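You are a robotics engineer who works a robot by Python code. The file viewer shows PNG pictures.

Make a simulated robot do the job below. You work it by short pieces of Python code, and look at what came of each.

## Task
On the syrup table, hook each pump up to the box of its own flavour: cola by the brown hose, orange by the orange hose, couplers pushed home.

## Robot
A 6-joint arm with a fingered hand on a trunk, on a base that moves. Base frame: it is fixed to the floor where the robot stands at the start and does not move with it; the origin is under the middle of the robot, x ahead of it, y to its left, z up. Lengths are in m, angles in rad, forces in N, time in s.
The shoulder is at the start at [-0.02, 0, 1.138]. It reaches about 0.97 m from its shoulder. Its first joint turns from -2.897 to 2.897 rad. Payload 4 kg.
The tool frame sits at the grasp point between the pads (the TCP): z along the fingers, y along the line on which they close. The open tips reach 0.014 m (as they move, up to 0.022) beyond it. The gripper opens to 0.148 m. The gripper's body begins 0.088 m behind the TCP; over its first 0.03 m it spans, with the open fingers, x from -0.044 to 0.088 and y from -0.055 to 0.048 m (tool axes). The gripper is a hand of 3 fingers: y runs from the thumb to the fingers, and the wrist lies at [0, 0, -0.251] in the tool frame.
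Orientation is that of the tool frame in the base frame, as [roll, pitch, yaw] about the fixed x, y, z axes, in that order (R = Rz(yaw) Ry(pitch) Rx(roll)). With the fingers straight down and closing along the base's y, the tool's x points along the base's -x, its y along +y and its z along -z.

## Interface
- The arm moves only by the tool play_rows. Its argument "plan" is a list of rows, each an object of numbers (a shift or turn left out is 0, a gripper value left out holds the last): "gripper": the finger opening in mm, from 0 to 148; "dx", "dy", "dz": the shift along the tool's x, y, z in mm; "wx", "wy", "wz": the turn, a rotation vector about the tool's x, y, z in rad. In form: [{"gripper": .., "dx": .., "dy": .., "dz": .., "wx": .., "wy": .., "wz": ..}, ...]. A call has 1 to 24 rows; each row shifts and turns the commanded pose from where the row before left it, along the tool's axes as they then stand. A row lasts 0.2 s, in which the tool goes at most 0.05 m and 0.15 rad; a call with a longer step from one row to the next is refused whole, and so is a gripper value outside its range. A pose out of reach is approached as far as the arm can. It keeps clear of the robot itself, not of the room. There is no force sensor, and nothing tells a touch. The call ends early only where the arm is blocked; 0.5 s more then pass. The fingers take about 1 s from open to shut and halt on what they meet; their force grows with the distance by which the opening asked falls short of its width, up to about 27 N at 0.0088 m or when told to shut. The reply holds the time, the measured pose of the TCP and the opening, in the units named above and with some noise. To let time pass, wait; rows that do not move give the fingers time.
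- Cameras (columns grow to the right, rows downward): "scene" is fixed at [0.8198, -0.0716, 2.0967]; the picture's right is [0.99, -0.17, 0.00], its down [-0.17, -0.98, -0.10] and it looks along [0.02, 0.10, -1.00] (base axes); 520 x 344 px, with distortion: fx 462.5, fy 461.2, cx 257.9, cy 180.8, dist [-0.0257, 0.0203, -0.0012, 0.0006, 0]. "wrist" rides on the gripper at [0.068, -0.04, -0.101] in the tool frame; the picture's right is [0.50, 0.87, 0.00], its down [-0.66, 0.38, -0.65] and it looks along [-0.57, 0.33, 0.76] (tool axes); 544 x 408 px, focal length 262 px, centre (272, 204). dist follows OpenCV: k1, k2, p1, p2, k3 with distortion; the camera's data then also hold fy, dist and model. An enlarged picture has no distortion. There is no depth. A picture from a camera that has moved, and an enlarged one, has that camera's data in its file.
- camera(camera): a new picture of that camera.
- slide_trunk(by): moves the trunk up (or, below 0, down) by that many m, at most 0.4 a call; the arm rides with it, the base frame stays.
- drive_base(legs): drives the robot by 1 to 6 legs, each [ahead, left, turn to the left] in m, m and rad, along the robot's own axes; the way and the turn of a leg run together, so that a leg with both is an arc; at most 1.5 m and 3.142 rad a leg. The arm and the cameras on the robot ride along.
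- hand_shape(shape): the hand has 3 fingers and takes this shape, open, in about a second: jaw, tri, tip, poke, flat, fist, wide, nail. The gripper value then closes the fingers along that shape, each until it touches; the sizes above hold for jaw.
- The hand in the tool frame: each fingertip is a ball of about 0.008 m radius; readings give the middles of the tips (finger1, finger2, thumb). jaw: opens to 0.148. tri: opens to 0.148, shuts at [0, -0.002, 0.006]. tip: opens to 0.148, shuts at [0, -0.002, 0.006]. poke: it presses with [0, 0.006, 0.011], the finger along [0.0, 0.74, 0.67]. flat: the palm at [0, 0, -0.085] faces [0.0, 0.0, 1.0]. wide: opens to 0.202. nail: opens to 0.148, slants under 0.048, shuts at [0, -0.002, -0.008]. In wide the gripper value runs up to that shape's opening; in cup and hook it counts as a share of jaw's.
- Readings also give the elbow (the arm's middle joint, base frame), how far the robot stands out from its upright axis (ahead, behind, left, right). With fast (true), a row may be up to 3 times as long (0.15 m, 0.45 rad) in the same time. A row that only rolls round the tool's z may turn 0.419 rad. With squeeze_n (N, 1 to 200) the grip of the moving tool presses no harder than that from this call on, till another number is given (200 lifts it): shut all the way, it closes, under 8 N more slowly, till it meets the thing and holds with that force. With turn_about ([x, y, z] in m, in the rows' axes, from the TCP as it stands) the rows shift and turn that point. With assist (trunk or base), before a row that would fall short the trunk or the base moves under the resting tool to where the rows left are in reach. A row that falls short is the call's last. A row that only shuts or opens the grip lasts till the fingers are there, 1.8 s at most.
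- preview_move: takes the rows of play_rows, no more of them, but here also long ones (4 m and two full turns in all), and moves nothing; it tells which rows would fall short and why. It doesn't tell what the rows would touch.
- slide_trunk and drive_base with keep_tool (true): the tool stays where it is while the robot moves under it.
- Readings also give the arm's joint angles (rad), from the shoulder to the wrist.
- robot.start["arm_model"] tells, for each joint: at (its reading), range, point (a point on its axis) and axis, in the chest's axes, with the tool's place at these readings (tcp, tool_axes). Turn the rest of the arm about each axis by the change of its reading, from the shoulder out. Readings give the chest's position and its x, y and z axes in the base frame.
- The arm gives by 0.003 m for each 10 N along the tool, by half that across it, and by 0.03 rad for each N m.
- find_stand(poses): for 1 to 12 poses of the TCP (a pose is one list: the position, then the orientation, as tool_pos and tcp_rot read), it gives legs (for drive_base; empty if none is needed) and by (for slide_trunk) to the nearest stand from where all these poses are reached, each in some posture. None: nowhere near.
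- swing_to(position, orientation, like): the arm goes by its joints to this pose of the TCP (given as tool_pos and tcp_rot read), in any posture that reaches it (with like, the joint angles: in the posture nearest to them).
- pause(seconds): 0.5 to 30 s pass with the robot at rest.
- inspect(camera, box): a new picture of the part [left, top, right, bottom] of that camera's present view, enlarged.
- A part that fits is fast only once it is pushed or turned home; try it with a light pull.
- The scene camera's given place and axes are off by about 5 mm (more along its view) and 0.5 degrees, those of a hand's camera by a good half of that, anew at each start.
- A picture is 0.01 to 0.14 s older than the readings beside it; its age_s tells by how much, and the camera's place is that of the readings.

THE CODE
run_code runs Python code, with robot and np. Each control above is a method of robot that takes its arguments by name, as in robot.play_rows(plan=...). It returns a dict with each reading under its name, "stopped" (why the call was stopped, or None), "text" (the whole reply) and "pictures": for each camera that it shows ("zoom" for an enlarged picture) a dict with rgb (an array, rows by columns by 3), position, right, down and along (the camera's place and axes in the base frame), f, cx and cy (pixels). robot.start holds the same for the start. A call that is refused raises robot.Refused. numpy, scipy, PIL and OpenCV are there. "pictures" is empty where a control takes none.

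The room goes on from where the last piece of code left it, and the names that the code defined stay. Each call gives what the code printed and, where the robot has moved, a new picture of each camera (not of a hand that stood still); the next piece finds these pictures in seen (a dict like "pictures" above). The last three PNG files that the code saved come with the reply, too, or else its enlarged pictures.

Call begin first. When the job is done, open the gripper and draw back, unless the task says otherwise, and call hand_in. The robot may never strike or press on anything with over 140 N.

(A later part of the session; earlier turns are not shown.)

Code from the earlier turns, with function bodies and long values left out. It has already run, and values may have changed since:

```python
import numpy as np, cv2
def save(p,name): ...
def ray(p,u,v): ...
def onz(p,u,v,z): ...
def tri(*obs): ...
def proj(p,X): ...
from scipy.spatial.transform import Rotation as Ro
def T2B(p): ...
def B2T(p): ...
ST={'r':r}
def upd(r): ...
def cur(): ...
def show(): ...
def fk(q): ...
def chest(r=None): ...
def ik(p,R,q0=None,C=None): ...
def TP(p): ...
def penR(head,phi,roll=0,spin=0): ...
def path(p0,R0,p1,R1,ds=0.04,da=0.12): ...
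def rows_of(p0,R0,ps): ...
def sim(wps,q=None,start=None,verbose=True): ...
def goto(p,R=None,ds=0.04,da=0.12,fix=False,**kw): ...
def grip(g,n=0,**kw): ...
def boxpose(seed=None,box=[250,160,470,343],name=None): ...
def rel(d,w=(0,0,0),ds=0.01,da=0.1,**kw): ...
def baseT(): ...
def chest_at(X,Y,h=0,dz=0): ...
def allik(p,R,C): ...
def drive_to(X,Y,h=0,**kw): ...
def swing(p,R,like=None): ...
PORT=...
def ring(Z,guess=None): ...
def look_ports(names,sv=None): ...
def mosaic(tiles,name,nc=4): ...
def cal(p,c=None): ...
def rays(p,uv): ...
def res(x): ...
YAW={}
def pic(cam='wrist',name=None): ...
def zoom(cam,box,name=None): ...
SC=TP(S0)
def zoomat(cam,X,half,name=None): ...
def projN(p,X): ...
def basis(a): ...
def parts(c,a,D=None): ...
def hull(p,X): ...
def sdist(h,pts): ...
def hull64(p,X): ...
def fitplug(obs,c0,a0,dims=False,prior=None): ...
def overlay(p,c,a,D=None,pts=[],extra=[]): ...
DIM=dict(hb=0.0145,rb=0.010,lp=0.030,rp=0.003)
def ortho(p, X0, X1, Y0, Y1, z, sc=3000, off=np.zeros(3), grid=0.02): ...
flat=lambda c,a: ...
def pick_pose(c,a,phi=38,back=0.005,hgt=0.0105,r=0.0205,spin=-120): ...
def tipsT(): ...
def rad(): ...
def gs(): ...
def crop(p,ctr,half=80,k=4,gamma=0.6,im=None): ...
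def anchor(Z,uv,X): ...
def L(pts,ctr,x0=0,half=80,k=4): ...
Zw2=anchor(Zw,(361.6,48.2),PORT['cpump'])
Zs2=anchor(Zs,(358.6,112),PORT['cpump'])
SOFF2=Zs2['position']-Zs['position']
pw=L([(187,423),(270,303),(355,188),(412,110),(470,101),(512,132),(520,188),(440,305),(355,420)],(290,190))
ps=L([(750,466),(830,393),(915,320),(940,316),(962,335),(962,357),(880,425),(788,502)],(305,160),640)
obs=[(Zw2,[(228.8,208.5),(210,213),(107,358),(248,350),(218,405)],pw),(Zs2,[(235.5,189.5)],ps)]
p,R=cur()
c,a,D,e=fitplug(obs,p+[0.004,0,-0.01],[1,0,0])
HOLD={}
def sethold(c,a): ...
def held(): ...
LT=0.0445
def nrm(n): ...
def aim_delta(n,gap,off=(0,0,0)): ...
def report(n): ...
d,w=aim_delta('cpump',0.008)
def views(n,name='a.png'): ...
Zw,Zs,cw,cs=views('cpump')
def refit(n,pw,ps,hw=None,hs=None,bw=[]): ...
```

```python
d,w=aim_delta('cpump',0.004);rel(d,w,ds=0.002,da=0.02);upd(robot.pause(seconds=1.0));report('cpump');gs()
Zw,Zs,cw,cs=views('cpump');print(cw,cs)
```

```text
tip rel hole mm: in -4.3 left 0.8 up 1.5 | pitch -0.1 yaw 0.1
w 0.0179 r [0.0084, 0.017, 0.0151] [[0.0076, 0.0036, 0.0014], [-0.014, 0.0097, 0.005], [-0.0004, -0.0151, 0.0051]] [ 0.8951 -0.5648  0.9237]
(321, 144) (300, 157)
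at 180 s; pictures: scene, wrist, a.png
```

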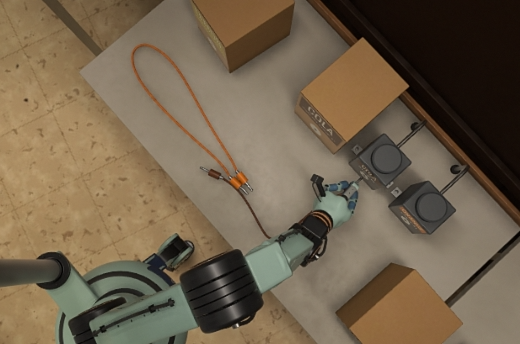

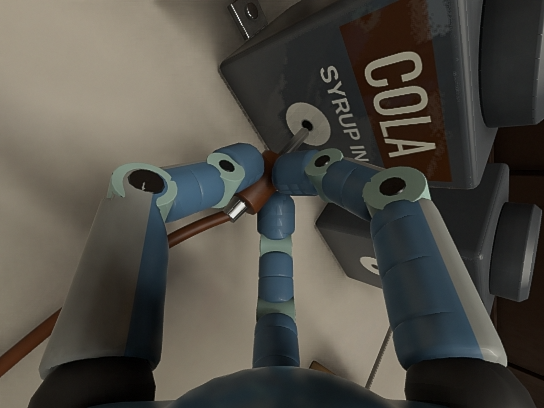

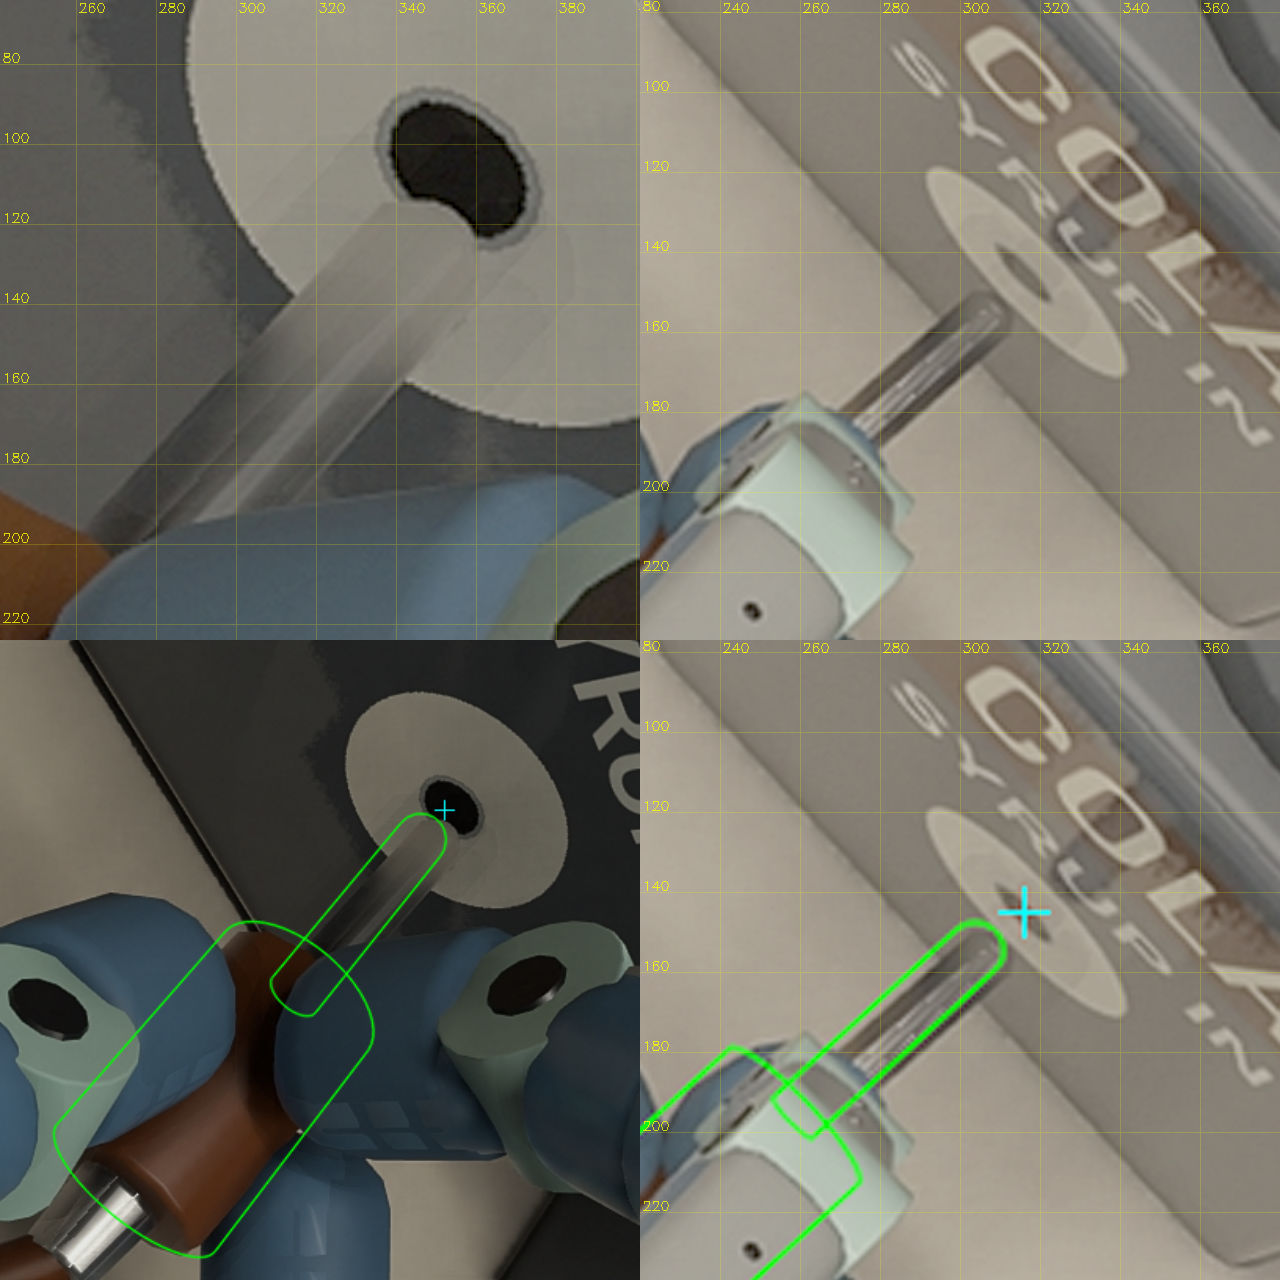

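```python
refit('cpump',[(80,522),(190,408),(297,295),(380,208),(425,197),(462,212),(478,245),(470,295),(403,381),(283,508)],[(842,412),(905,352),(965,294),(990,290),(1008,310),(1005,335),(945,390),(882,448)],(458,169),(1024,272))
```

```text
rms 0.2372491591428044 c [ 0.8979 -0.5674  0.9054] moved [ 0.0006 -0.0023 -0.0061]
tip rel hole mm: in -4.2 left -0.2 up 2.3 | pitch 8.9 yaw 1.7
at 180 s; pictures: b.png
```

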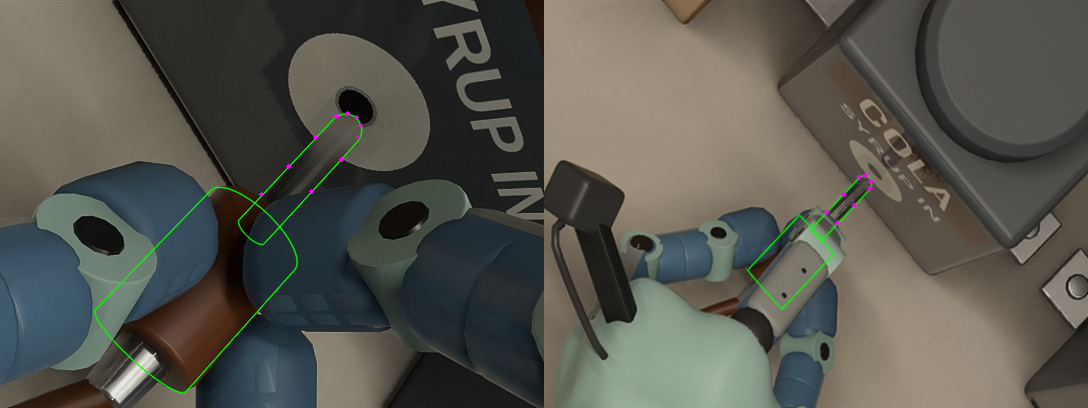

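```python
refit('cpump',[(80,522),(190,408),(297,295),(380,208),(425,197),(462,212),(478,245),(470,295),(403,381),(283,508)],[(842,412),(905,352),(965,294),(990,290),(1008,310),(1005,335),(945,390),(882,448)],(458,169),(1024,272),bw=[(218,188),(236,186),(113,335),(245,322),(220,358),(190,391)])
d,w=aim_delta('cpump',0.003);print(d,w)
c,a=held();t=c+a*LT-PORT['cpump']
rel([0,-t[1],-t[2]],ds=0.002);upd(robot.pause(seconds=0.5));report('cpump');gs()
Zw,Zs,cw,cs=views('cpump')
```

```text
rms 0.26545435752680746 c [ 0.8979 -0.5672  0.9062] moved [-0.      0.0002  0.0009]
tip rel hole mm: in -4.1 left -0.3 up 2.1 | pitch 7.5 yaw 1.3
[0.003  0.0014 0.0039] [-0.0017  0.1303 -0.0223]
tip rel hole mm: in -4.8 left -0.5 up 0.1 | pitch 7.5 yaw 1.2
w 0.0177 r [0.0084, 0.017, 0.0151] [[0.0076, 0.0036, 0.0014], [-0.014, 0.0097, 0.005], [-0.0004, -0.0151, 0.0051]] [ 0.8943 -0.5649  0.9217]
at 182 s; pictures: scene, wrist, b.png, a.png
```

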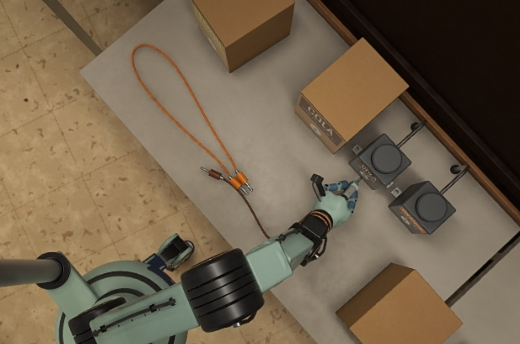

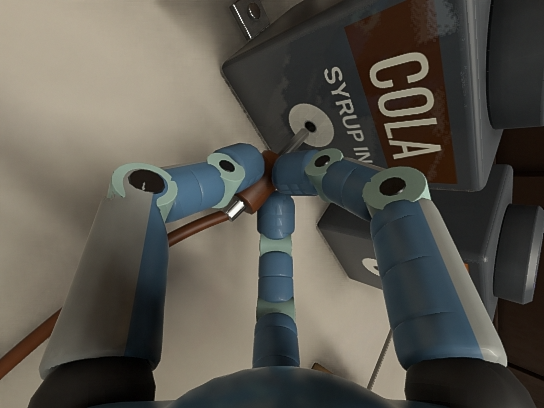

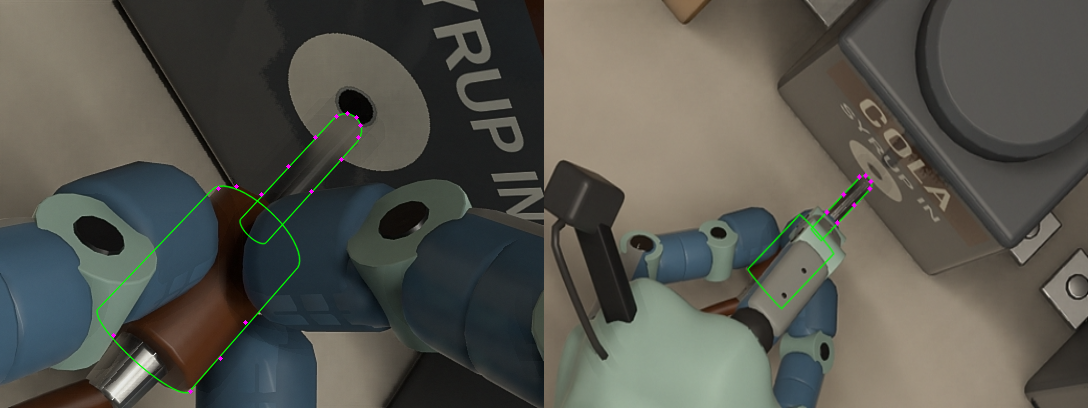

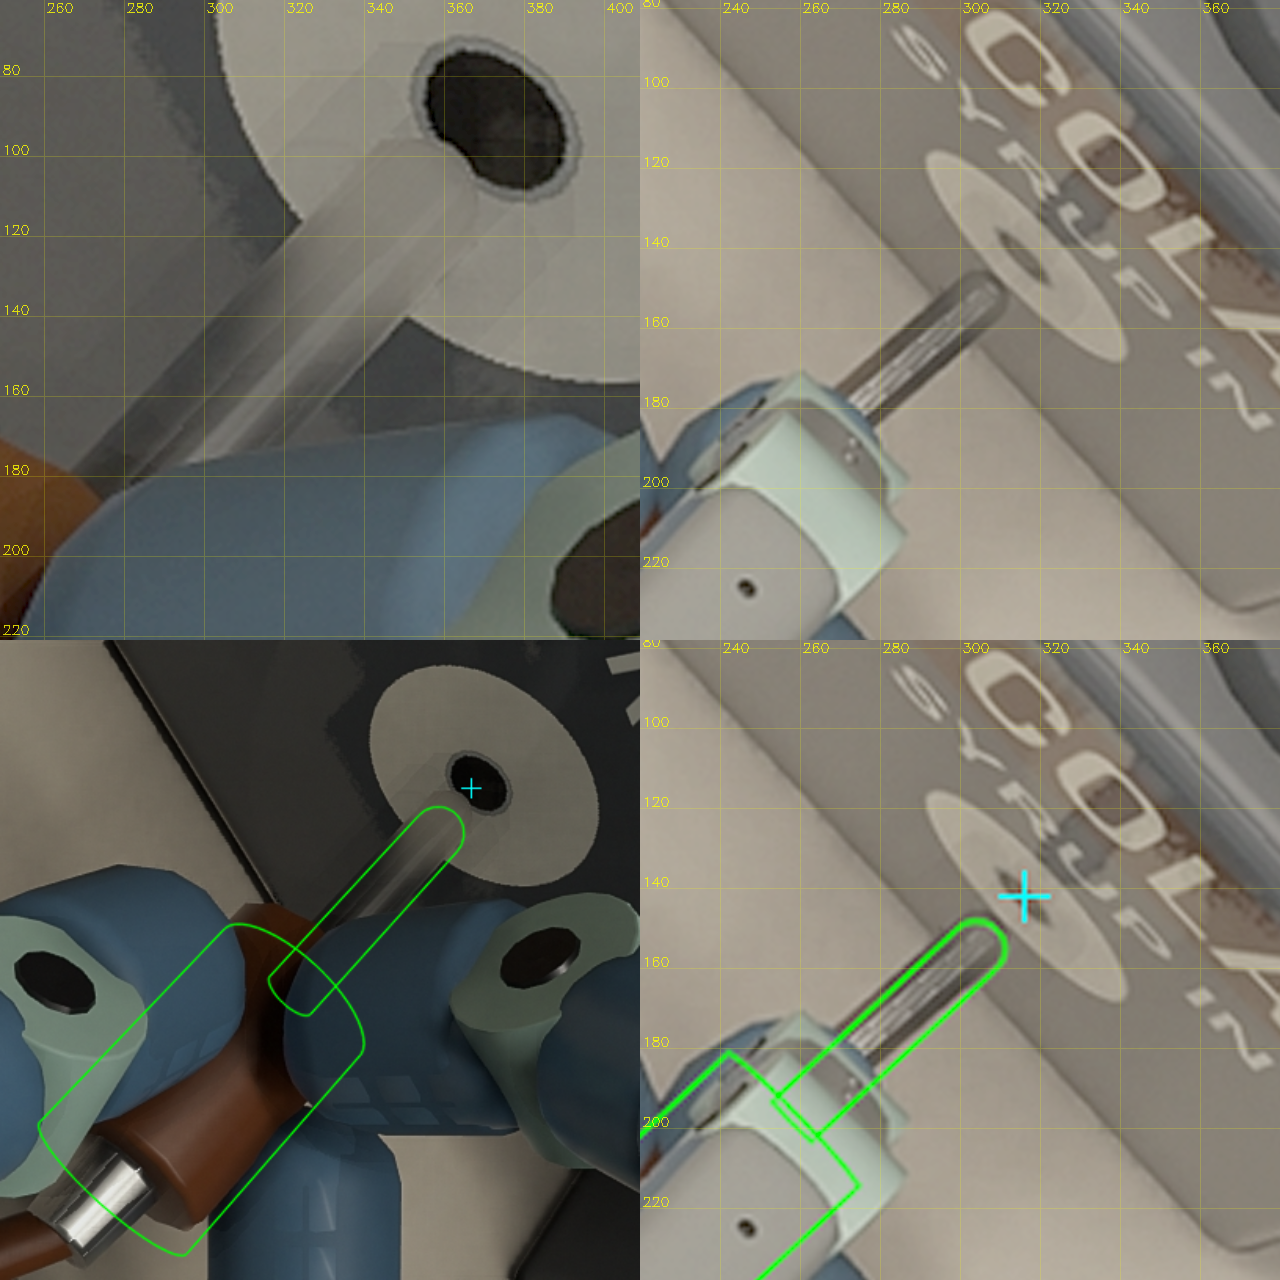

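```python
nn=nrm('cpump')
rel(nn*0.010,ds=0.0015);upd(robot.pause(seconds=0.5));report('cpump');gs()
t1=np.asarray(zoomat('wrist',held()[0]+nn*0.02,0.035)['rgb']);s1=np.asarray(zoomat('scene',PORT['cpump']-nn*0.01,0.05)['rgb'])
mosaic([t1.astype(np.uint8),cv2.resize(s1.astype(np.uint8),(544,408))],'a.png',2)
```

```text
tip rel hole mm: in 5.3 left -1.6 up -1.0 | pitch 7.5 yaw 1.3
w 0.0126 r [0.0138, 0.0133, 0.0141] [[0.0119, 0.0069, 0.0058], [-0.0113, 0.0071, 0.0061], [0.0, -0.0141, 0.0062]] [ 0.9045 -0.566   0.9206]
at 186 s; pictures: scene, wrist, a.png
```

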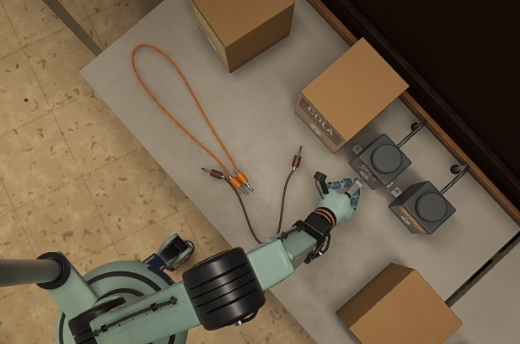

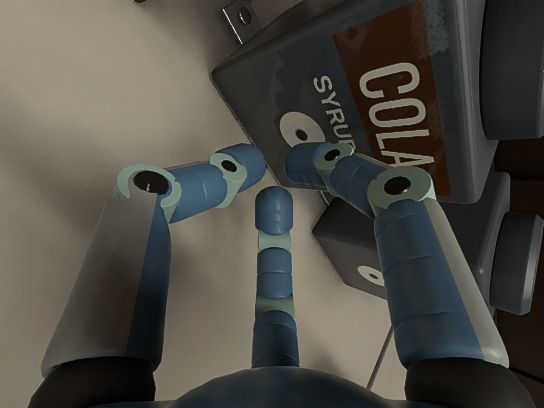

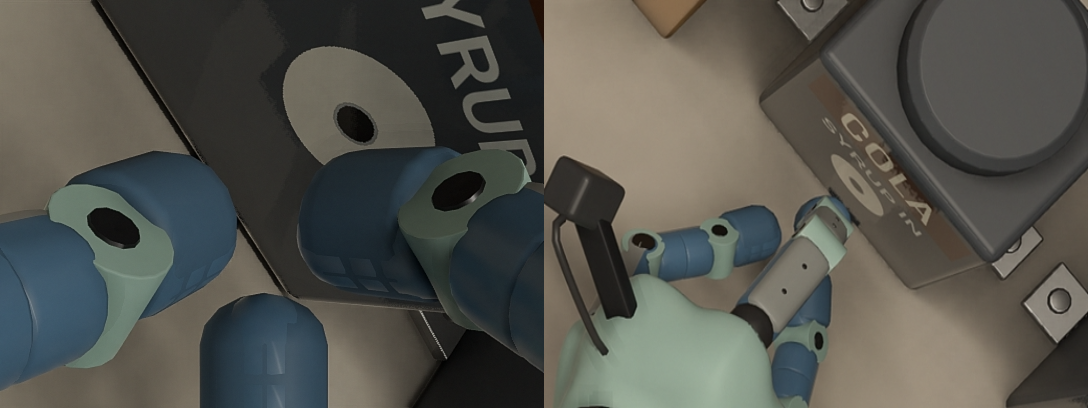

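```python
rel([-0.05,0,0.03],ds=0.015);grip(36,2)
Zs=zoomat('scene',[0.84,-0.42,0.869],0.06,'a.png')
Zo=zoom('scene',[170,120,350,260],'b.png')
def so(Z,u,v,z=0.8692): return onz(Z,u,v,z)+np.array([-0.0068,0.0055,0])
print(so(SC,297,161),so(SC,301,146))
```

```text
[ 0.848  -0.4223  0.8692] [ 0.8832 -0.3989  0.8692]
at 188 s; pictures: scene, wrist, a.png, b.png
```

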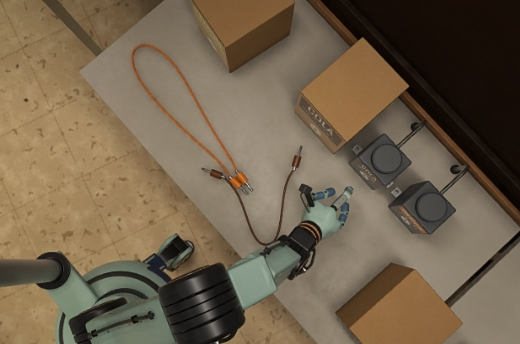

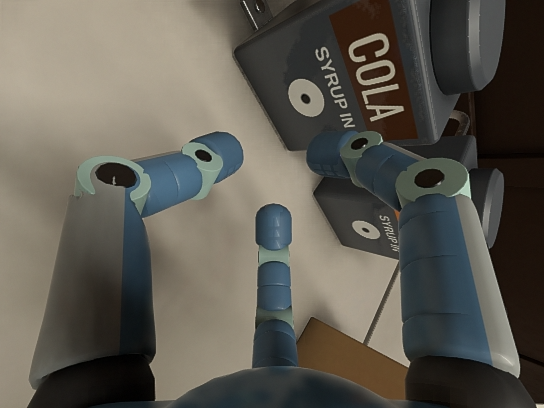

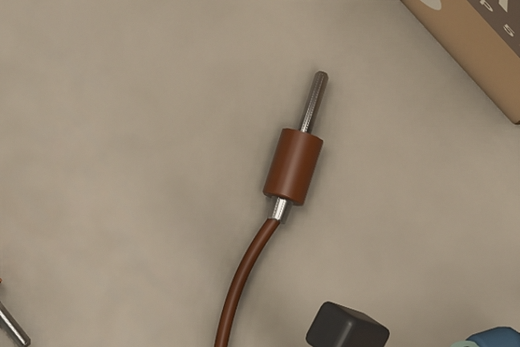

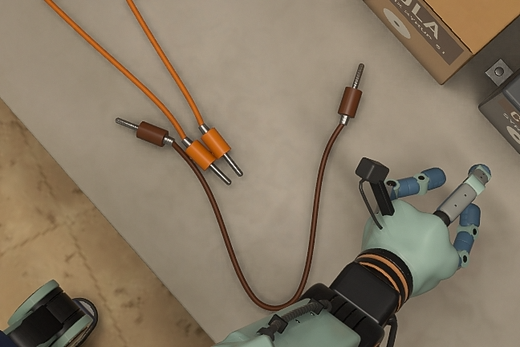

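```python
def shifted(Z,off=(-0.0068,0.0058,-0.0012)):
    Z=dict(Z);Z['position']=Z['position']+np.array(off);return Z
obs=[(shifted(Zs),[(283,128),(323,139),(303,206),(262,193),(272,160),(313,172)],[(300,130),(315,75),(322,71),(328,77),(311,133)])]
c,a,D,e=fitplug(obs,[0.848,-0.422,0.869],[0.8,0.55,0],prior=flat);print(c,a,e,np.degrees(np.arctan2(a[1],a[0])))
pp,Rg=pick_pose(c,a,phi=40,hgt=0.008)
sim([(pp+[0,0,0.05],Rg),(pp,Rg)])
goto(pp+[0,0,0.06],Rg);goto(pp+[0,0,0.018],Rg,ds=0.01,fix=True);upd(robot.pause(seconds=0.5));print(tipsT())
A2=zoomat('wrist',c,0.04);mosaic([overlay(A2,c,a)],'b.png',1)
```

```text
[ 0.8464 -0.4221  0.8692] [0.8551 0.5185 0.    ] 0.628811322012608 31.23027272227201
[ 0.844 -0.424  0.929] q [ 0.19  0.55  0.    2.15 -0.99 -0.68  1.41] err 0.0000 jump 0.09 min|q5| 0.63
[ 0.844 -0.424  0.879] q [ 0.18  0.69  0.    2.12 -0.89 -0.74  1.28] err 0.0000 jump 0.07 min|q5| 0.71
[[ 0.8631 -0.413   0.9149]
 [ 0.8528 -0.446   0.8847]
 [ 0.8296 -0.4074  0.8856]]
at 192 s; pictures: scene, wrist, b.png
```

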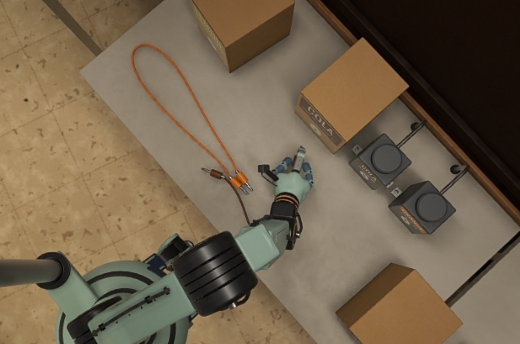

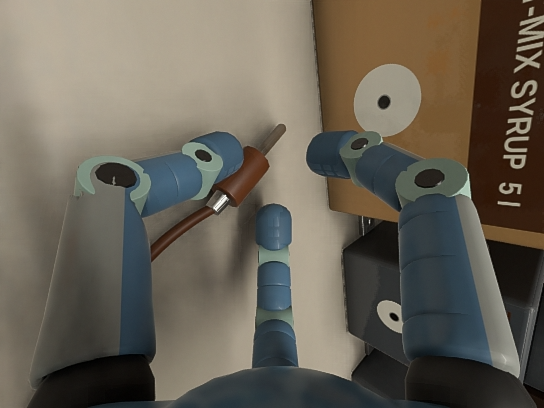

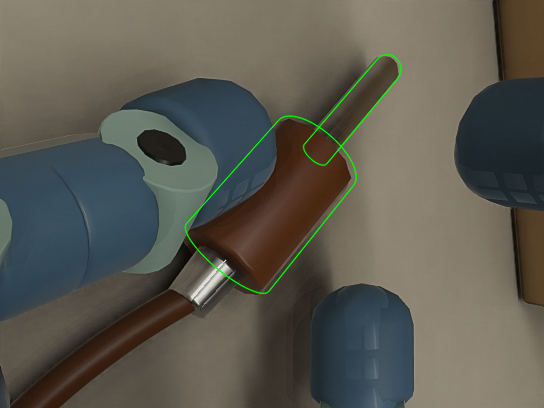

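```python
grip(32,2)
d=pp-cur()[0];rel(d+[0,0,0.004],ds=0.003)
for i in range(5):
    print(np.round(tipsT()[1:,2],4),ST['r']['tcp_rot'],end=' ');gs()
    rel([0,0,-0.0015],ds=0.002)
print(np.round(tipsT()[1:,2],4),ST['r']['tcp_rot'],end=' ');gs()
A2=zoomat('wrist',c,0.04);mosaic([overlay(A2,c,a)],'b.png',1)
```

```text
[0.8693 0.8695] [2.602, -0.731, 1.827] w 0.0315 r [0.0238, 0.0236, 0.0225] [[0.0204, 0.0123, 0.0061], [-0.0202, 0.0122, 0.0062], [0.0001, -0.0225, 0.0064]] [ 0.8438 -0.4228  0.8821]
[0.869  0.8692] [2.603, -0.734, 1.827] w 0.0316 r [0.0238, 0.0236, 0.0225] [[0.0204, 0.0123, 0.0061], [-0.0202, 0.0122, 0.0062], [0.0001, -0.0225, 0.0064]] [ 0.8436 -0.4226  0.8818]
[0.8685 0.8699] [2.603, -0.735, 1.828] w 0.0318 r [0.0238, 0.0236, 0.0219] [[0.0204, 0.0123, 0.0061], [-0.0202, 0.0122, 0.0062], [0.0001, -0.0219, 0.0051]] [ 0.8434 -0.4236  0.8814]
[0.8686 0.8699] [2.604, -0.739, 1.827] w 0.032 r [0.0238, 0.0236, 0.0223] [[0.0204, 0.0123, 0.0061], [-0.0202, 0.0122, 0.0062], [-0.0004, -0.0223, 0.0045]] [ 0.8436 -0.424   0.8815]
[0.8687 0.8698] [2.602, -0.74, 1.827] w 0.0322 r [0.0238, 0.0232, 0.0226] [[0.0204, 0.0123, 0.0061], [-0.0194, 0.0127, 0.0063], [0.0001, -0.0226, 0.0043]] [ 0.8431 -0.4234  0.881 ]
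[0.868  0.8702] [2.601, -0.742, 1.828] w 0.0312 r [0.0238, 0.0227, 0.0226] [[0.0204, 0.0123, 0.0061], [-0.0197, 0.0112, 0.0068], [0.0001, -0.0226, 0.0043]] [ 0.8432 -0.4238  0.8814]
at 197 s; pictures: scene, wrist, b.png
```

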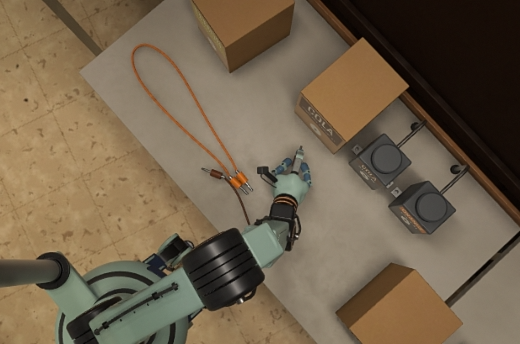

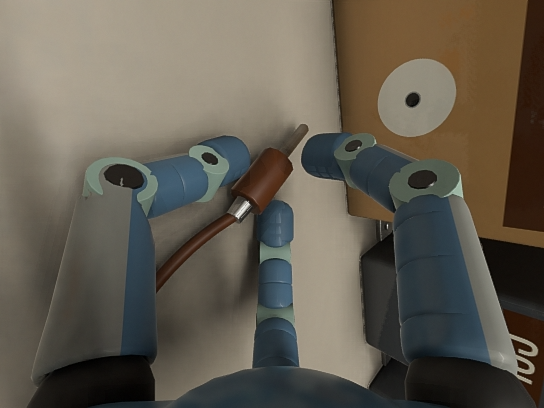

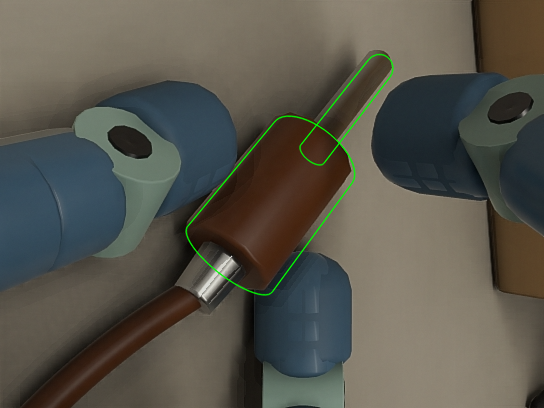

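```python
rel([0,0,0.018],ds=0.004);upd(robot.pause(seconds=0.5));print(tipsT()[1:,2])
pp2,Rg2=pick_pose(c,a,phi=50,hgt=0.008,r=0.024)
goto(pp2+[0,0,0.008],Rg2,ds=0.004,da=0.04,fix=True);upd(robot.pause(seconds=0.5))
for i in range(8):
    print(np.round(tipsT()[1:,2],4),ST['r']['tcp_rot'],end=' ');gs()
    rel([0,0,-0.0015],ds=0.002)
print(np.round(tipsT()[1:,2],4),ST['r']['tcp_rot'],end=' ');gs()
A2=zoomat('wrist',c,0.04);mosaic([overlay(A2,c,a)],'b.png',1)
```

```text
[0.8798 0.8807]
[0.8749 0.8756] [2.744, -0.587, 1.741] w 0.031 r [0.0238, 0.0246, 0.0237] [[0.0204, 0.0123, 0.0061], [-0.0214, 0.0121, 0.0059], [-0.0001, -0.0237, 0.0053]] [ 0.8461 -0.4214  0.8874]
[0.8731 0.8739] [2.748, -0.587, 1.739] w 0.031 r [0.0238, 0.0246, 0.0237] [[0.0204, 0.0123, 0.0061], [-0.0214, 0.0121, 0.0059], [-0.0001, -0.0237, 0.0053]] [ 0.8462 -0.424   0.8856]
[0.8711 0.8719] [2.748, -0.587, 1.739] w 0.031 r [0.0238, 0.0246, 0.0237] [[0.0204, 0.0123, 0.0061], [-0.0214, 0.0121, 0.0059], [-0.0001, -0.0237, 0.0053]] [ 0.8441 -0.4223  0.8836]
[0.8708 0.8716] [2.748, -0.587, 1.739] w 0.031 r [0.0238, 0.0246, 0.0237] [[0.0204, 0.0123, 0.0061], [-0.0214, 0.0121, 0.0059], [-0.0001, -0.0237, 0.0053]] [ 0.8472 -0.4223  0.8833]
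[0.8699 0.8707] [2.746, -0.585, 1.739] w 0.0309 r [0.0238, 0.0246, 0.0237] [[0.0204, 0.0123, 0.0061], [-0.0214, 0.0121, 0.0059], [-0.0001, -0.0237, 0.0053]] [ 0.8453 -0.4219  0.8824]
[0.8691 0.8713] [2.749, -0.587, 1.738] w 0.0324 r [0.0238, 0.0246, 0.0229] [[0.0204, 0.0123, 0.0061], [-0.0214, 0.0121, 0.0059], [0.0001, -0.0229, 0.004]] [ 0.8442 -0.4226  0.8816]
[0.87  0.871] [2.751, -0.593, 1.736] w 0.0316 r [0.0238, 0.0233, 0.0229] [[0.0204, 0.0123, 0.0061], [-0.0197, 0.0124, 0.0053], [0.0001, -0.0229, 0.004]] [ 0.8438 -0.4223  0.8812]
[0.869  0.8689] [2.752, -0.595, 1.735] w 0.0314 r [0.0238, 0.0233, 0.0223] [[0.0204, 0.0123, 0.0061], [-0.0197, 0.0124, 0.0053], [-0.0003, -0.0223, 0.0054]] [ 0.8442 -0.4223  0.8802]
[0.869  0.8689] [2.75, -0.596, 1.736] w 0.0314 r [0.0238, 0.0233, 0.0223] [[0.0204, 0.0123, 0.0061], [-0.0197, 0.0124, 0.0053], [-0.0003, -0.0223, 0.0054]] [ 0.8444 -0.4225  0.8802]
at 206 s; pictures: scene, wrist, b.png
```

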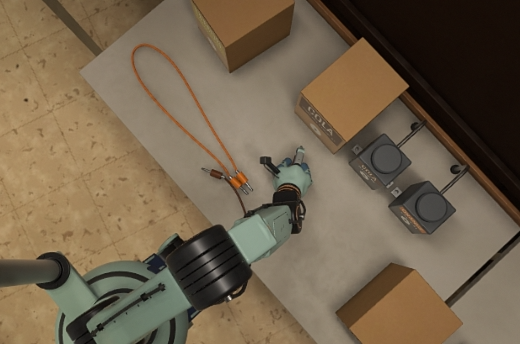

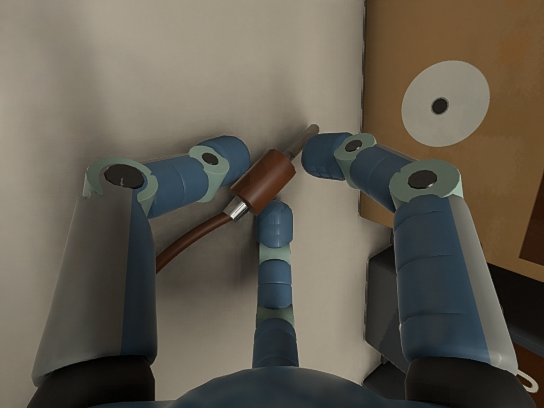

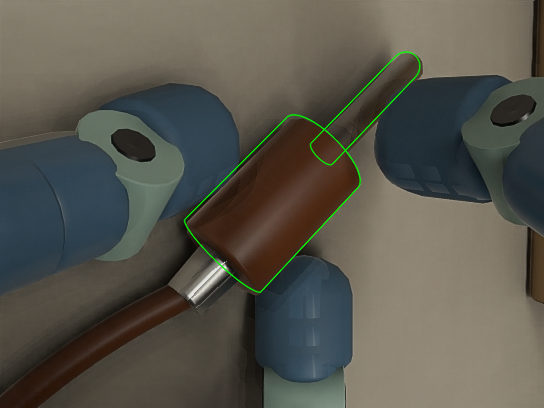

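```python
rel([0,0,0.012],ds=0.004);upd(robot.pause(seconds=0.5))
pp,Rg=pick_pose(c,a,phi=36,hgt=0.0095,r=0.019,back=0.003)
goto(pp+[0,0,0.007],Rg,ds=0.004,da=0.04,fix=True);upd(robot.pause(seconds=0.5))
rel(pp-cur()[0]+[0,0,-0.004],ds=0.002);upd(robot.pause(seconds=0.5));print(tipsT());gs()
tiles=[overlay(zoomat('wrist',c,0.04),c,a)]
grip(21,4);gs();print(tipsT())
tiles.append(overlay(zoomat('wrist',c,0.04),c,a))
rel([0,0,0.016],ds=0.002);gs();print(tipsT())
dz=cur()[0][2]-pp[2];cc=c+[0,0,dz]
tiles.append(overlay(zoomat('wrist',cc,0.04),cc,a))
grip(16,5);gs();print(tipsT())
Zw=zoomat('wrist',cc,0.04);tiles.append(overlay(Zw,cc,a))
mosaic(tiles,'a.png',2)
```

```text
[[ 0.8592 -0.4145  0.8964]
 [ 0.8523 -0.4412  0.8682]
 [ 0.8304 -0.4085  0.8683]]
w 0.0308 r [0.0238, 0.0224, 0.0227] [[0.0204, 0.0123, 0.0061], [-0.019, 0.0119, 0.0064], [-0.0003, -0.0227, 0.0051]] [ 0.8428 -0.4238  0.8806]
w 0.023 r [0.0105, 0.0177, 0.0173] [[0.0087, 0.0059, 0.0014], [-0.0145, 0.0102, 0.0049], [-0.0002, -0.0173, 0.0048]] [ 0.8445 -0.4245  0.8768]
[[ 0.8511 -0.4213  0.8845]
 [ 0.8525 -0.4384  0.8679]
 [ 0.8356 -0.4124  0.8668]]
w 0.0231 r [0.0142, 0.0188, 0.0186] [[0.0122, 0.0073, 0.0039], [-0.0161, 0.0098, 0.0054], [0.0004, -0.0186, 0.0048]] [ 0.8443 -0.4245  0.8927]
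[[ 0.8543 -0.4187  0.9019]
 [ 0.852  -0.4392  0.8822]
 [ 0.8347 -0.4113  0.8826]]
w 0.0202 r [0.0088, 0.0171, 0.0174] [[0.0074, 0.0047, 0.0015], [-0.0144, 0.0093, 0.0044], [0.0001, -0.0174, 0.0049]] [ 0.8444 -0.4244  0.8924]
[[ 0.85   -0.4214  0.8986]
 [ 0.8514 -0.438   0.8835]
 [ 0.8356 -0.4121  0.8825]]
at 218 s; pictures: scene, wrist, a.png
```

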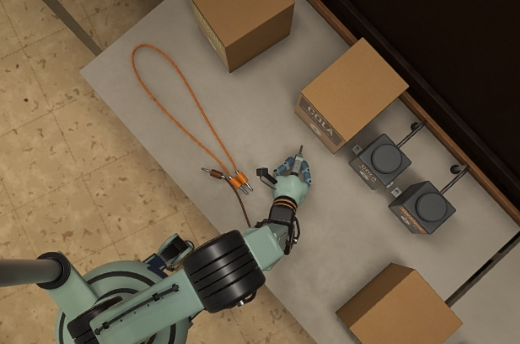

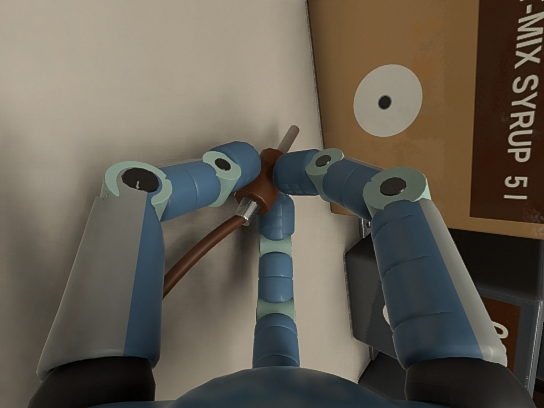

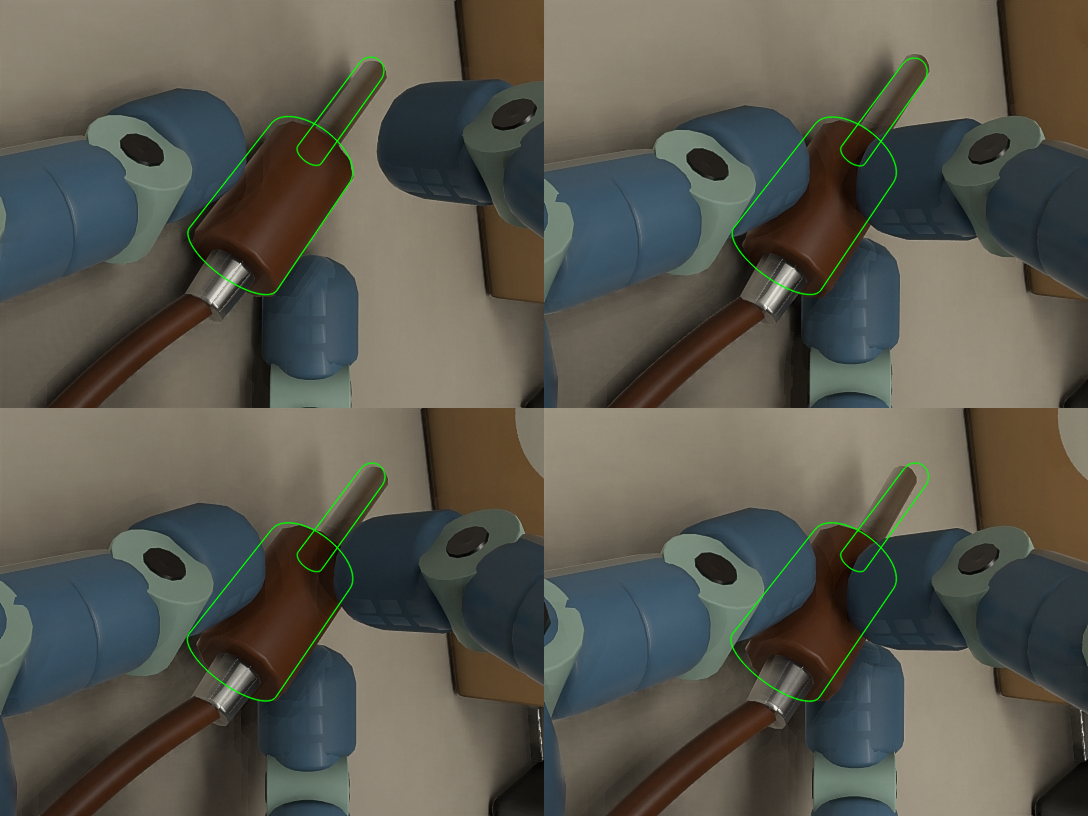

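```python
grip(14,4);gs()
goto([0.85,-0.44,0.925],penR(25,33,0,-120),ds=0.01,da=0.07)
goto([0.878,-0.565,0.922],penR(0,29,0,-120),ds=0.01,da=0.07);upd(robot.pause(seconds=1));gs()
HOLD['c']=np.array([-0.0070,-0.0030,0.0106]);HOLD['a']=np.array([0.42,0.245,0.874])
Zw,Zs,cw,cs=views('cpump');report('cpump')
```

```text
w 0.02 r [0.0086, 0.0171, 0.0159] [[0.0075, 0.0043, 0.0009], [-0.0144, 0.0093, 0.0044], [0.0005, -0.0159, 0.0046]] [ 0.8444 -0.4244  0.8924]
w 0.0195 r [0.0074, 0.0171, 0.0159] [[0.0064, 0.0038, 0.0017], [-0.0144, 0.0093, 0.0044], [0.0005, -0.0159, 0.0046]] [ 0.8777 -0.5656  0.9191]
tip rel hole mm: in -18.3 left -1.1 up -2.5 | pitch 0.1 yaw -0.8
at 225 s; pictures: scene, wrist, a.png
```

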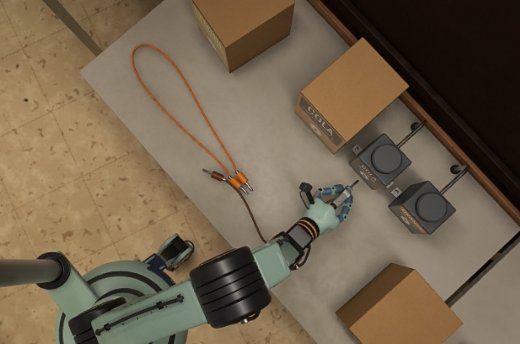

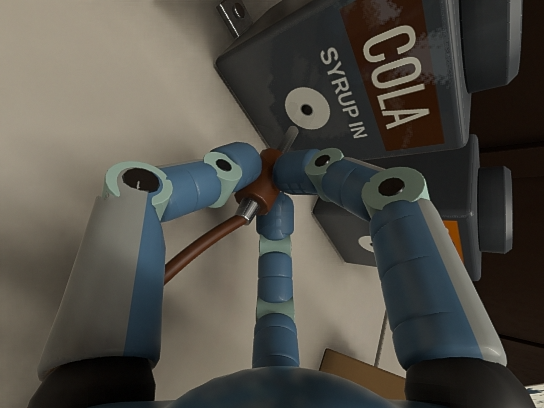

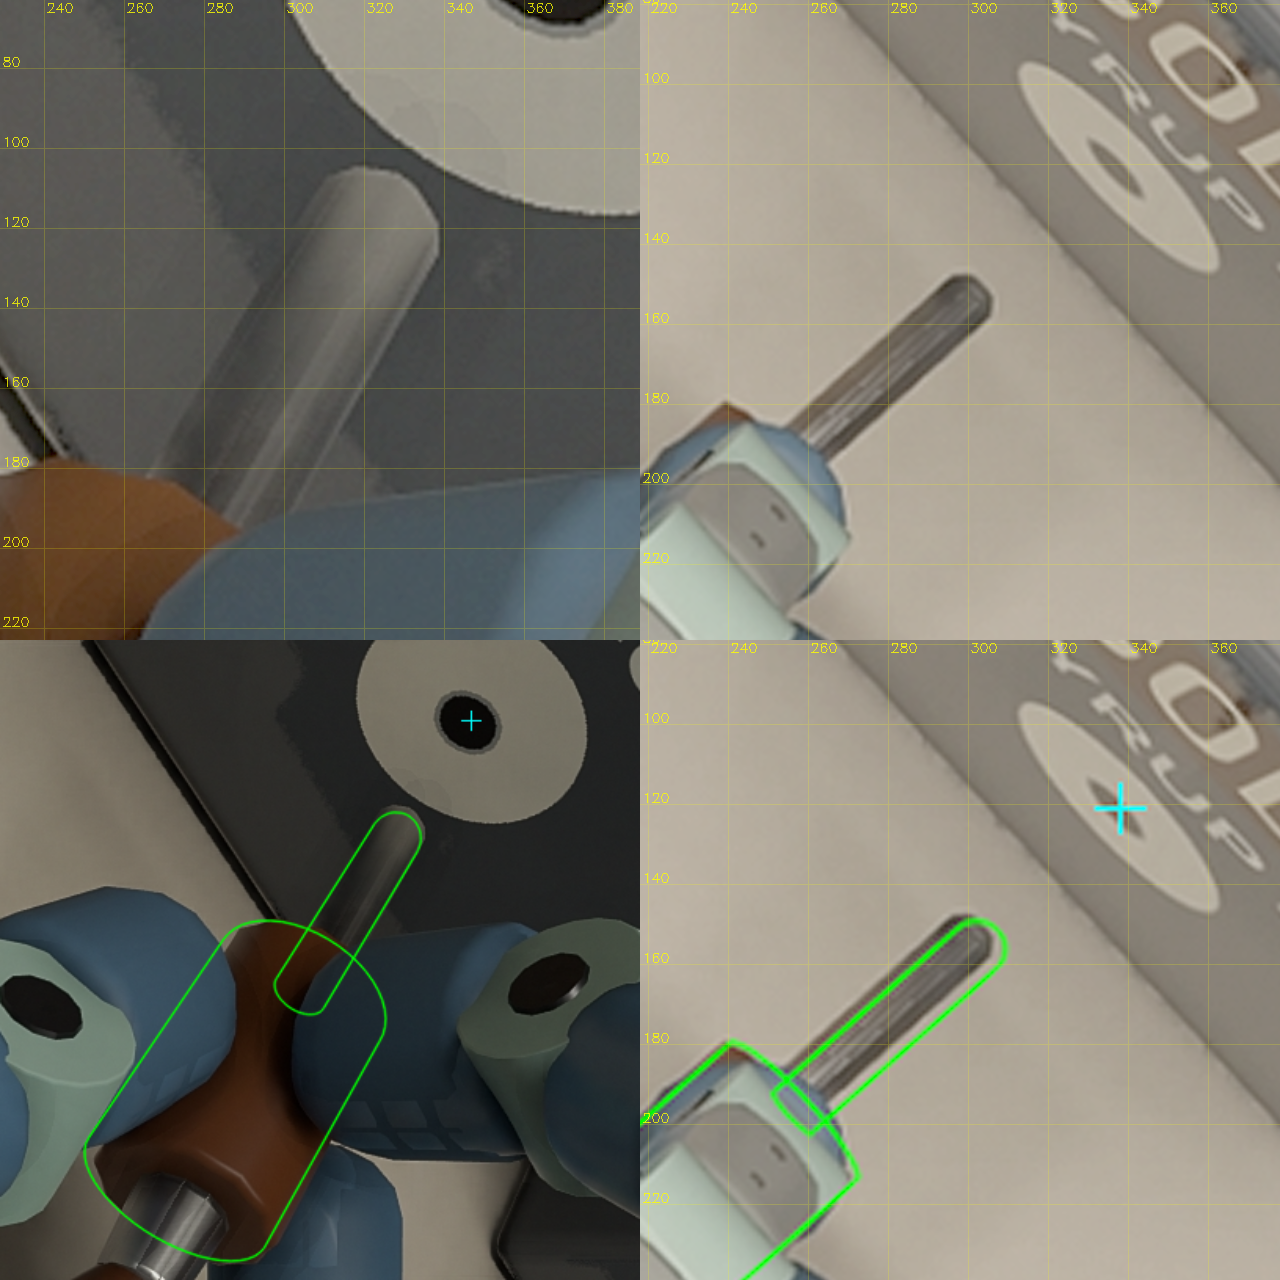

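```python
b=ring(Zw);print(b[2]);hw=((b[2][0][0]-(cw[0]-80))*4,(b[2][0][1]-(cw[1]-80))*4)
DIM['rb']=0.0097
refit('cpump',[(148,477),(235,332),(325,178),(365,167),(405,178),(437,222),(437,255),(365,382),(293,510)],[(790,422),(870,348),(945,280),(968,274),(990,292),(990,318),(910,390),(832,460)],hw,(1117,168),bw=[(128.6,334.7),(268.8,334.7),(238.9,392)]+L([(65,457),(0,475)],cw))
print(HOLD,tipsT())
d,w=aim_delta('cpump',0.005);print(d,w);rel(d,w,ds=0.002,da=0.02);upd(robot.pause(seconds=1.0));report('cpump');gs()
Zw,Zs,cw,cs=views('cpump')
```

```text
((365.86956787109375, 52.255638122558594), (38.088356018066406, 46.60747146606445), 127.5406723022461)
rms 0.21200078972393746 c [ 0.8823 -0.5656  0.9103] moved [-0.001   0.001   0.0029]
tip rel hole mm: in -19.2 left 0.5 up -0.1 | pitch -0.7 yaw -0.0
{'c': array([-0.0047, -0.0028,  0.0083]), 'a': array([0.4158, 0.228 , 0.8804])} [[ 0.8828 -0.5657  0.9248]
 [ 0.8778 -0.5809  0.9101]
 [ 0.878  -0.5516  0.9103]]
[ 0.0141 -0.0003 -0.0004] [ 0.0002 -0.0116  0.0008]
tip rel hole mm: in -4.0 left 1.4 up 2.8 | pitch 0.0 yaw -0.0
w 0.0195 r [0.0074, 0.0171, 0.0159] [[0.0064, 0.0038, 0.0017], [-0.0144, 0.0093, 0.0044], [0.0005, -0.0159, 0.0046]] [ 0.8928 -0.5646  0.9215]
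at 228 s; pictures: scene, wrist, b.png, a.png
```

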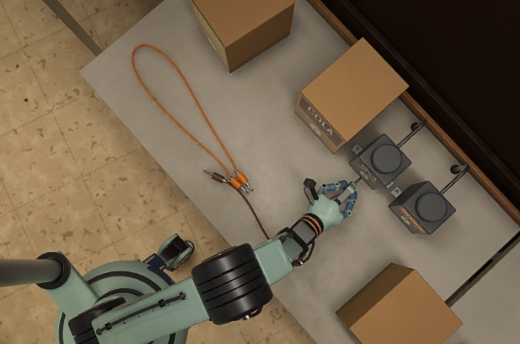

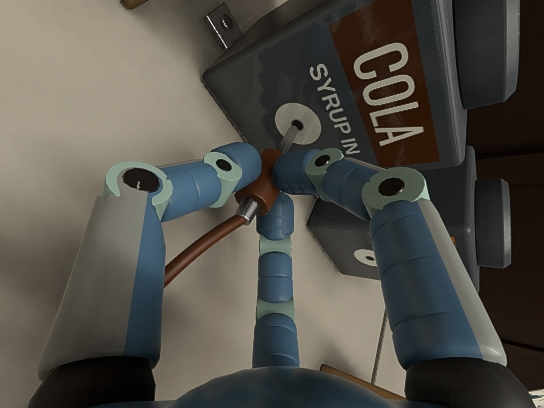

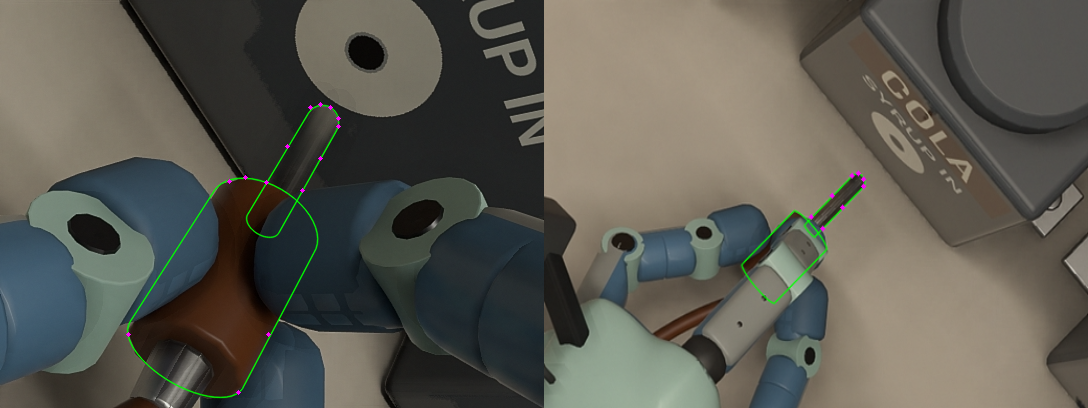

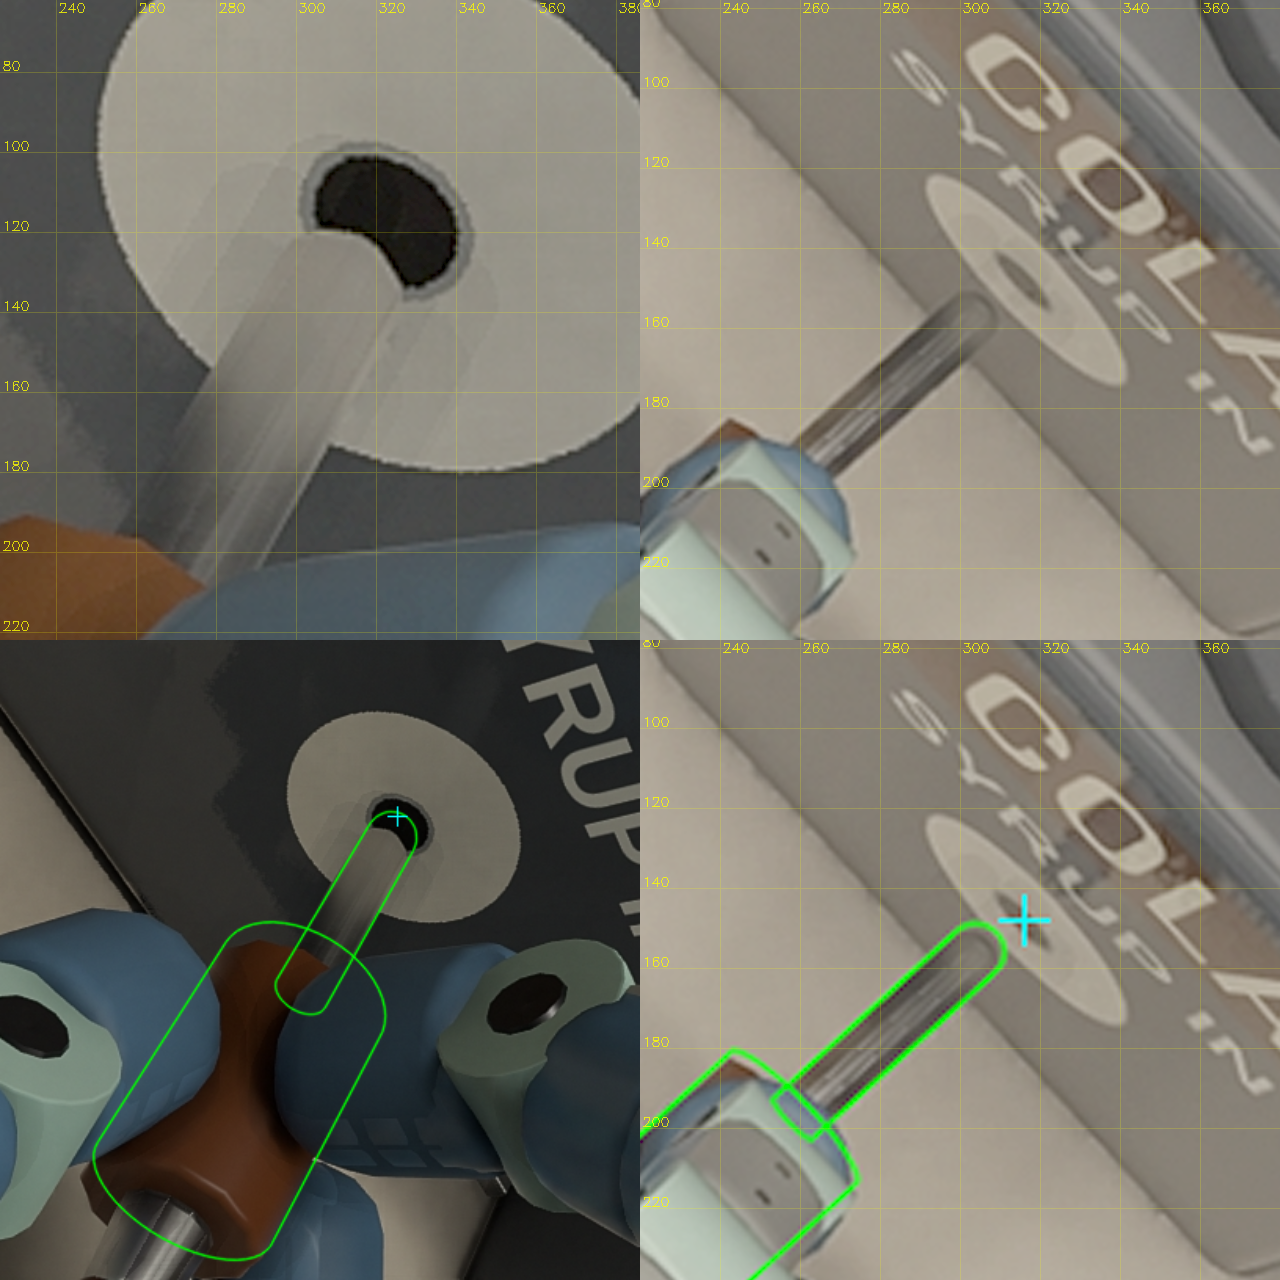

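```python
refit('cpump',[(112,535),(160,450),(212,370),(290,245),(322,229),(372,239),(403,288),(328,446),(258,572)],[(793,440),(880,358),(952,294),(975,290),(995,308),(995,335),(915,405),(835,477)],(387,220),(1025,280),bw=[(119,344),(262.4,337.8),(230.5,398)]+L([(30,515)],cw))
```

```text
rms 0.2604140426707946 c [ 0.897  -0.5647  0.9107] moved [-0.0006 -0.0002 -0.002 ]
tip rel hole mm: in -4.6 left 1.2 up 1.0 | pitch 0.3 yaw -0.0
at 228 s; pictures: b.png
```

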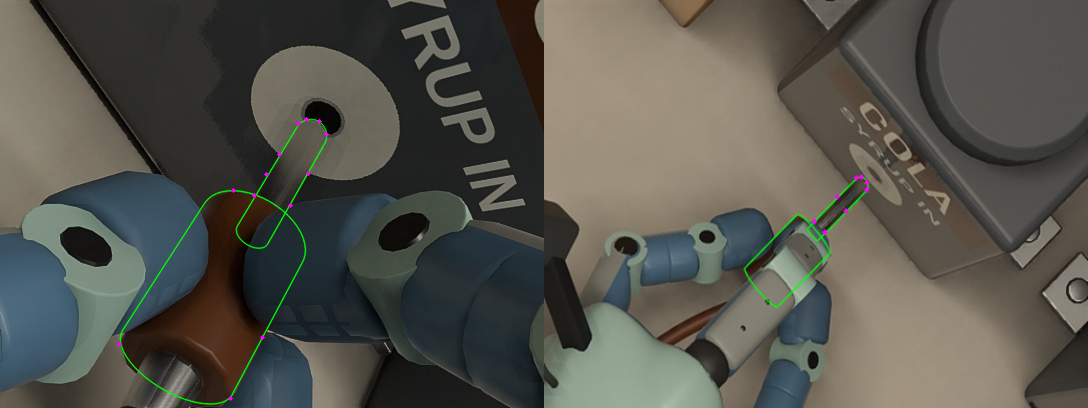

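```python
rel([0.004,-0.001,-0.0009],ds=0.001);upd(robot.pause(seconds=0.7));report('cpump');gs()
Zw,Zs,cw,cs=views('cpump')
```

```text
tip rel hole mm: in -0.4 left 0.9 up 0.2 | pitch 0.3 yaw -0.0
w 0.0201 r [0.0074, 0.0171, 0.0159] [[0.0064, 0.0038, 0.0017], [-0.0144, 0.0093, 0.0044], [0.0005, -0.0159, 0.0046]] [ 0.897  -0.5648  0.9207]
at 230 s; pictures: scene, wrist, a.png
```

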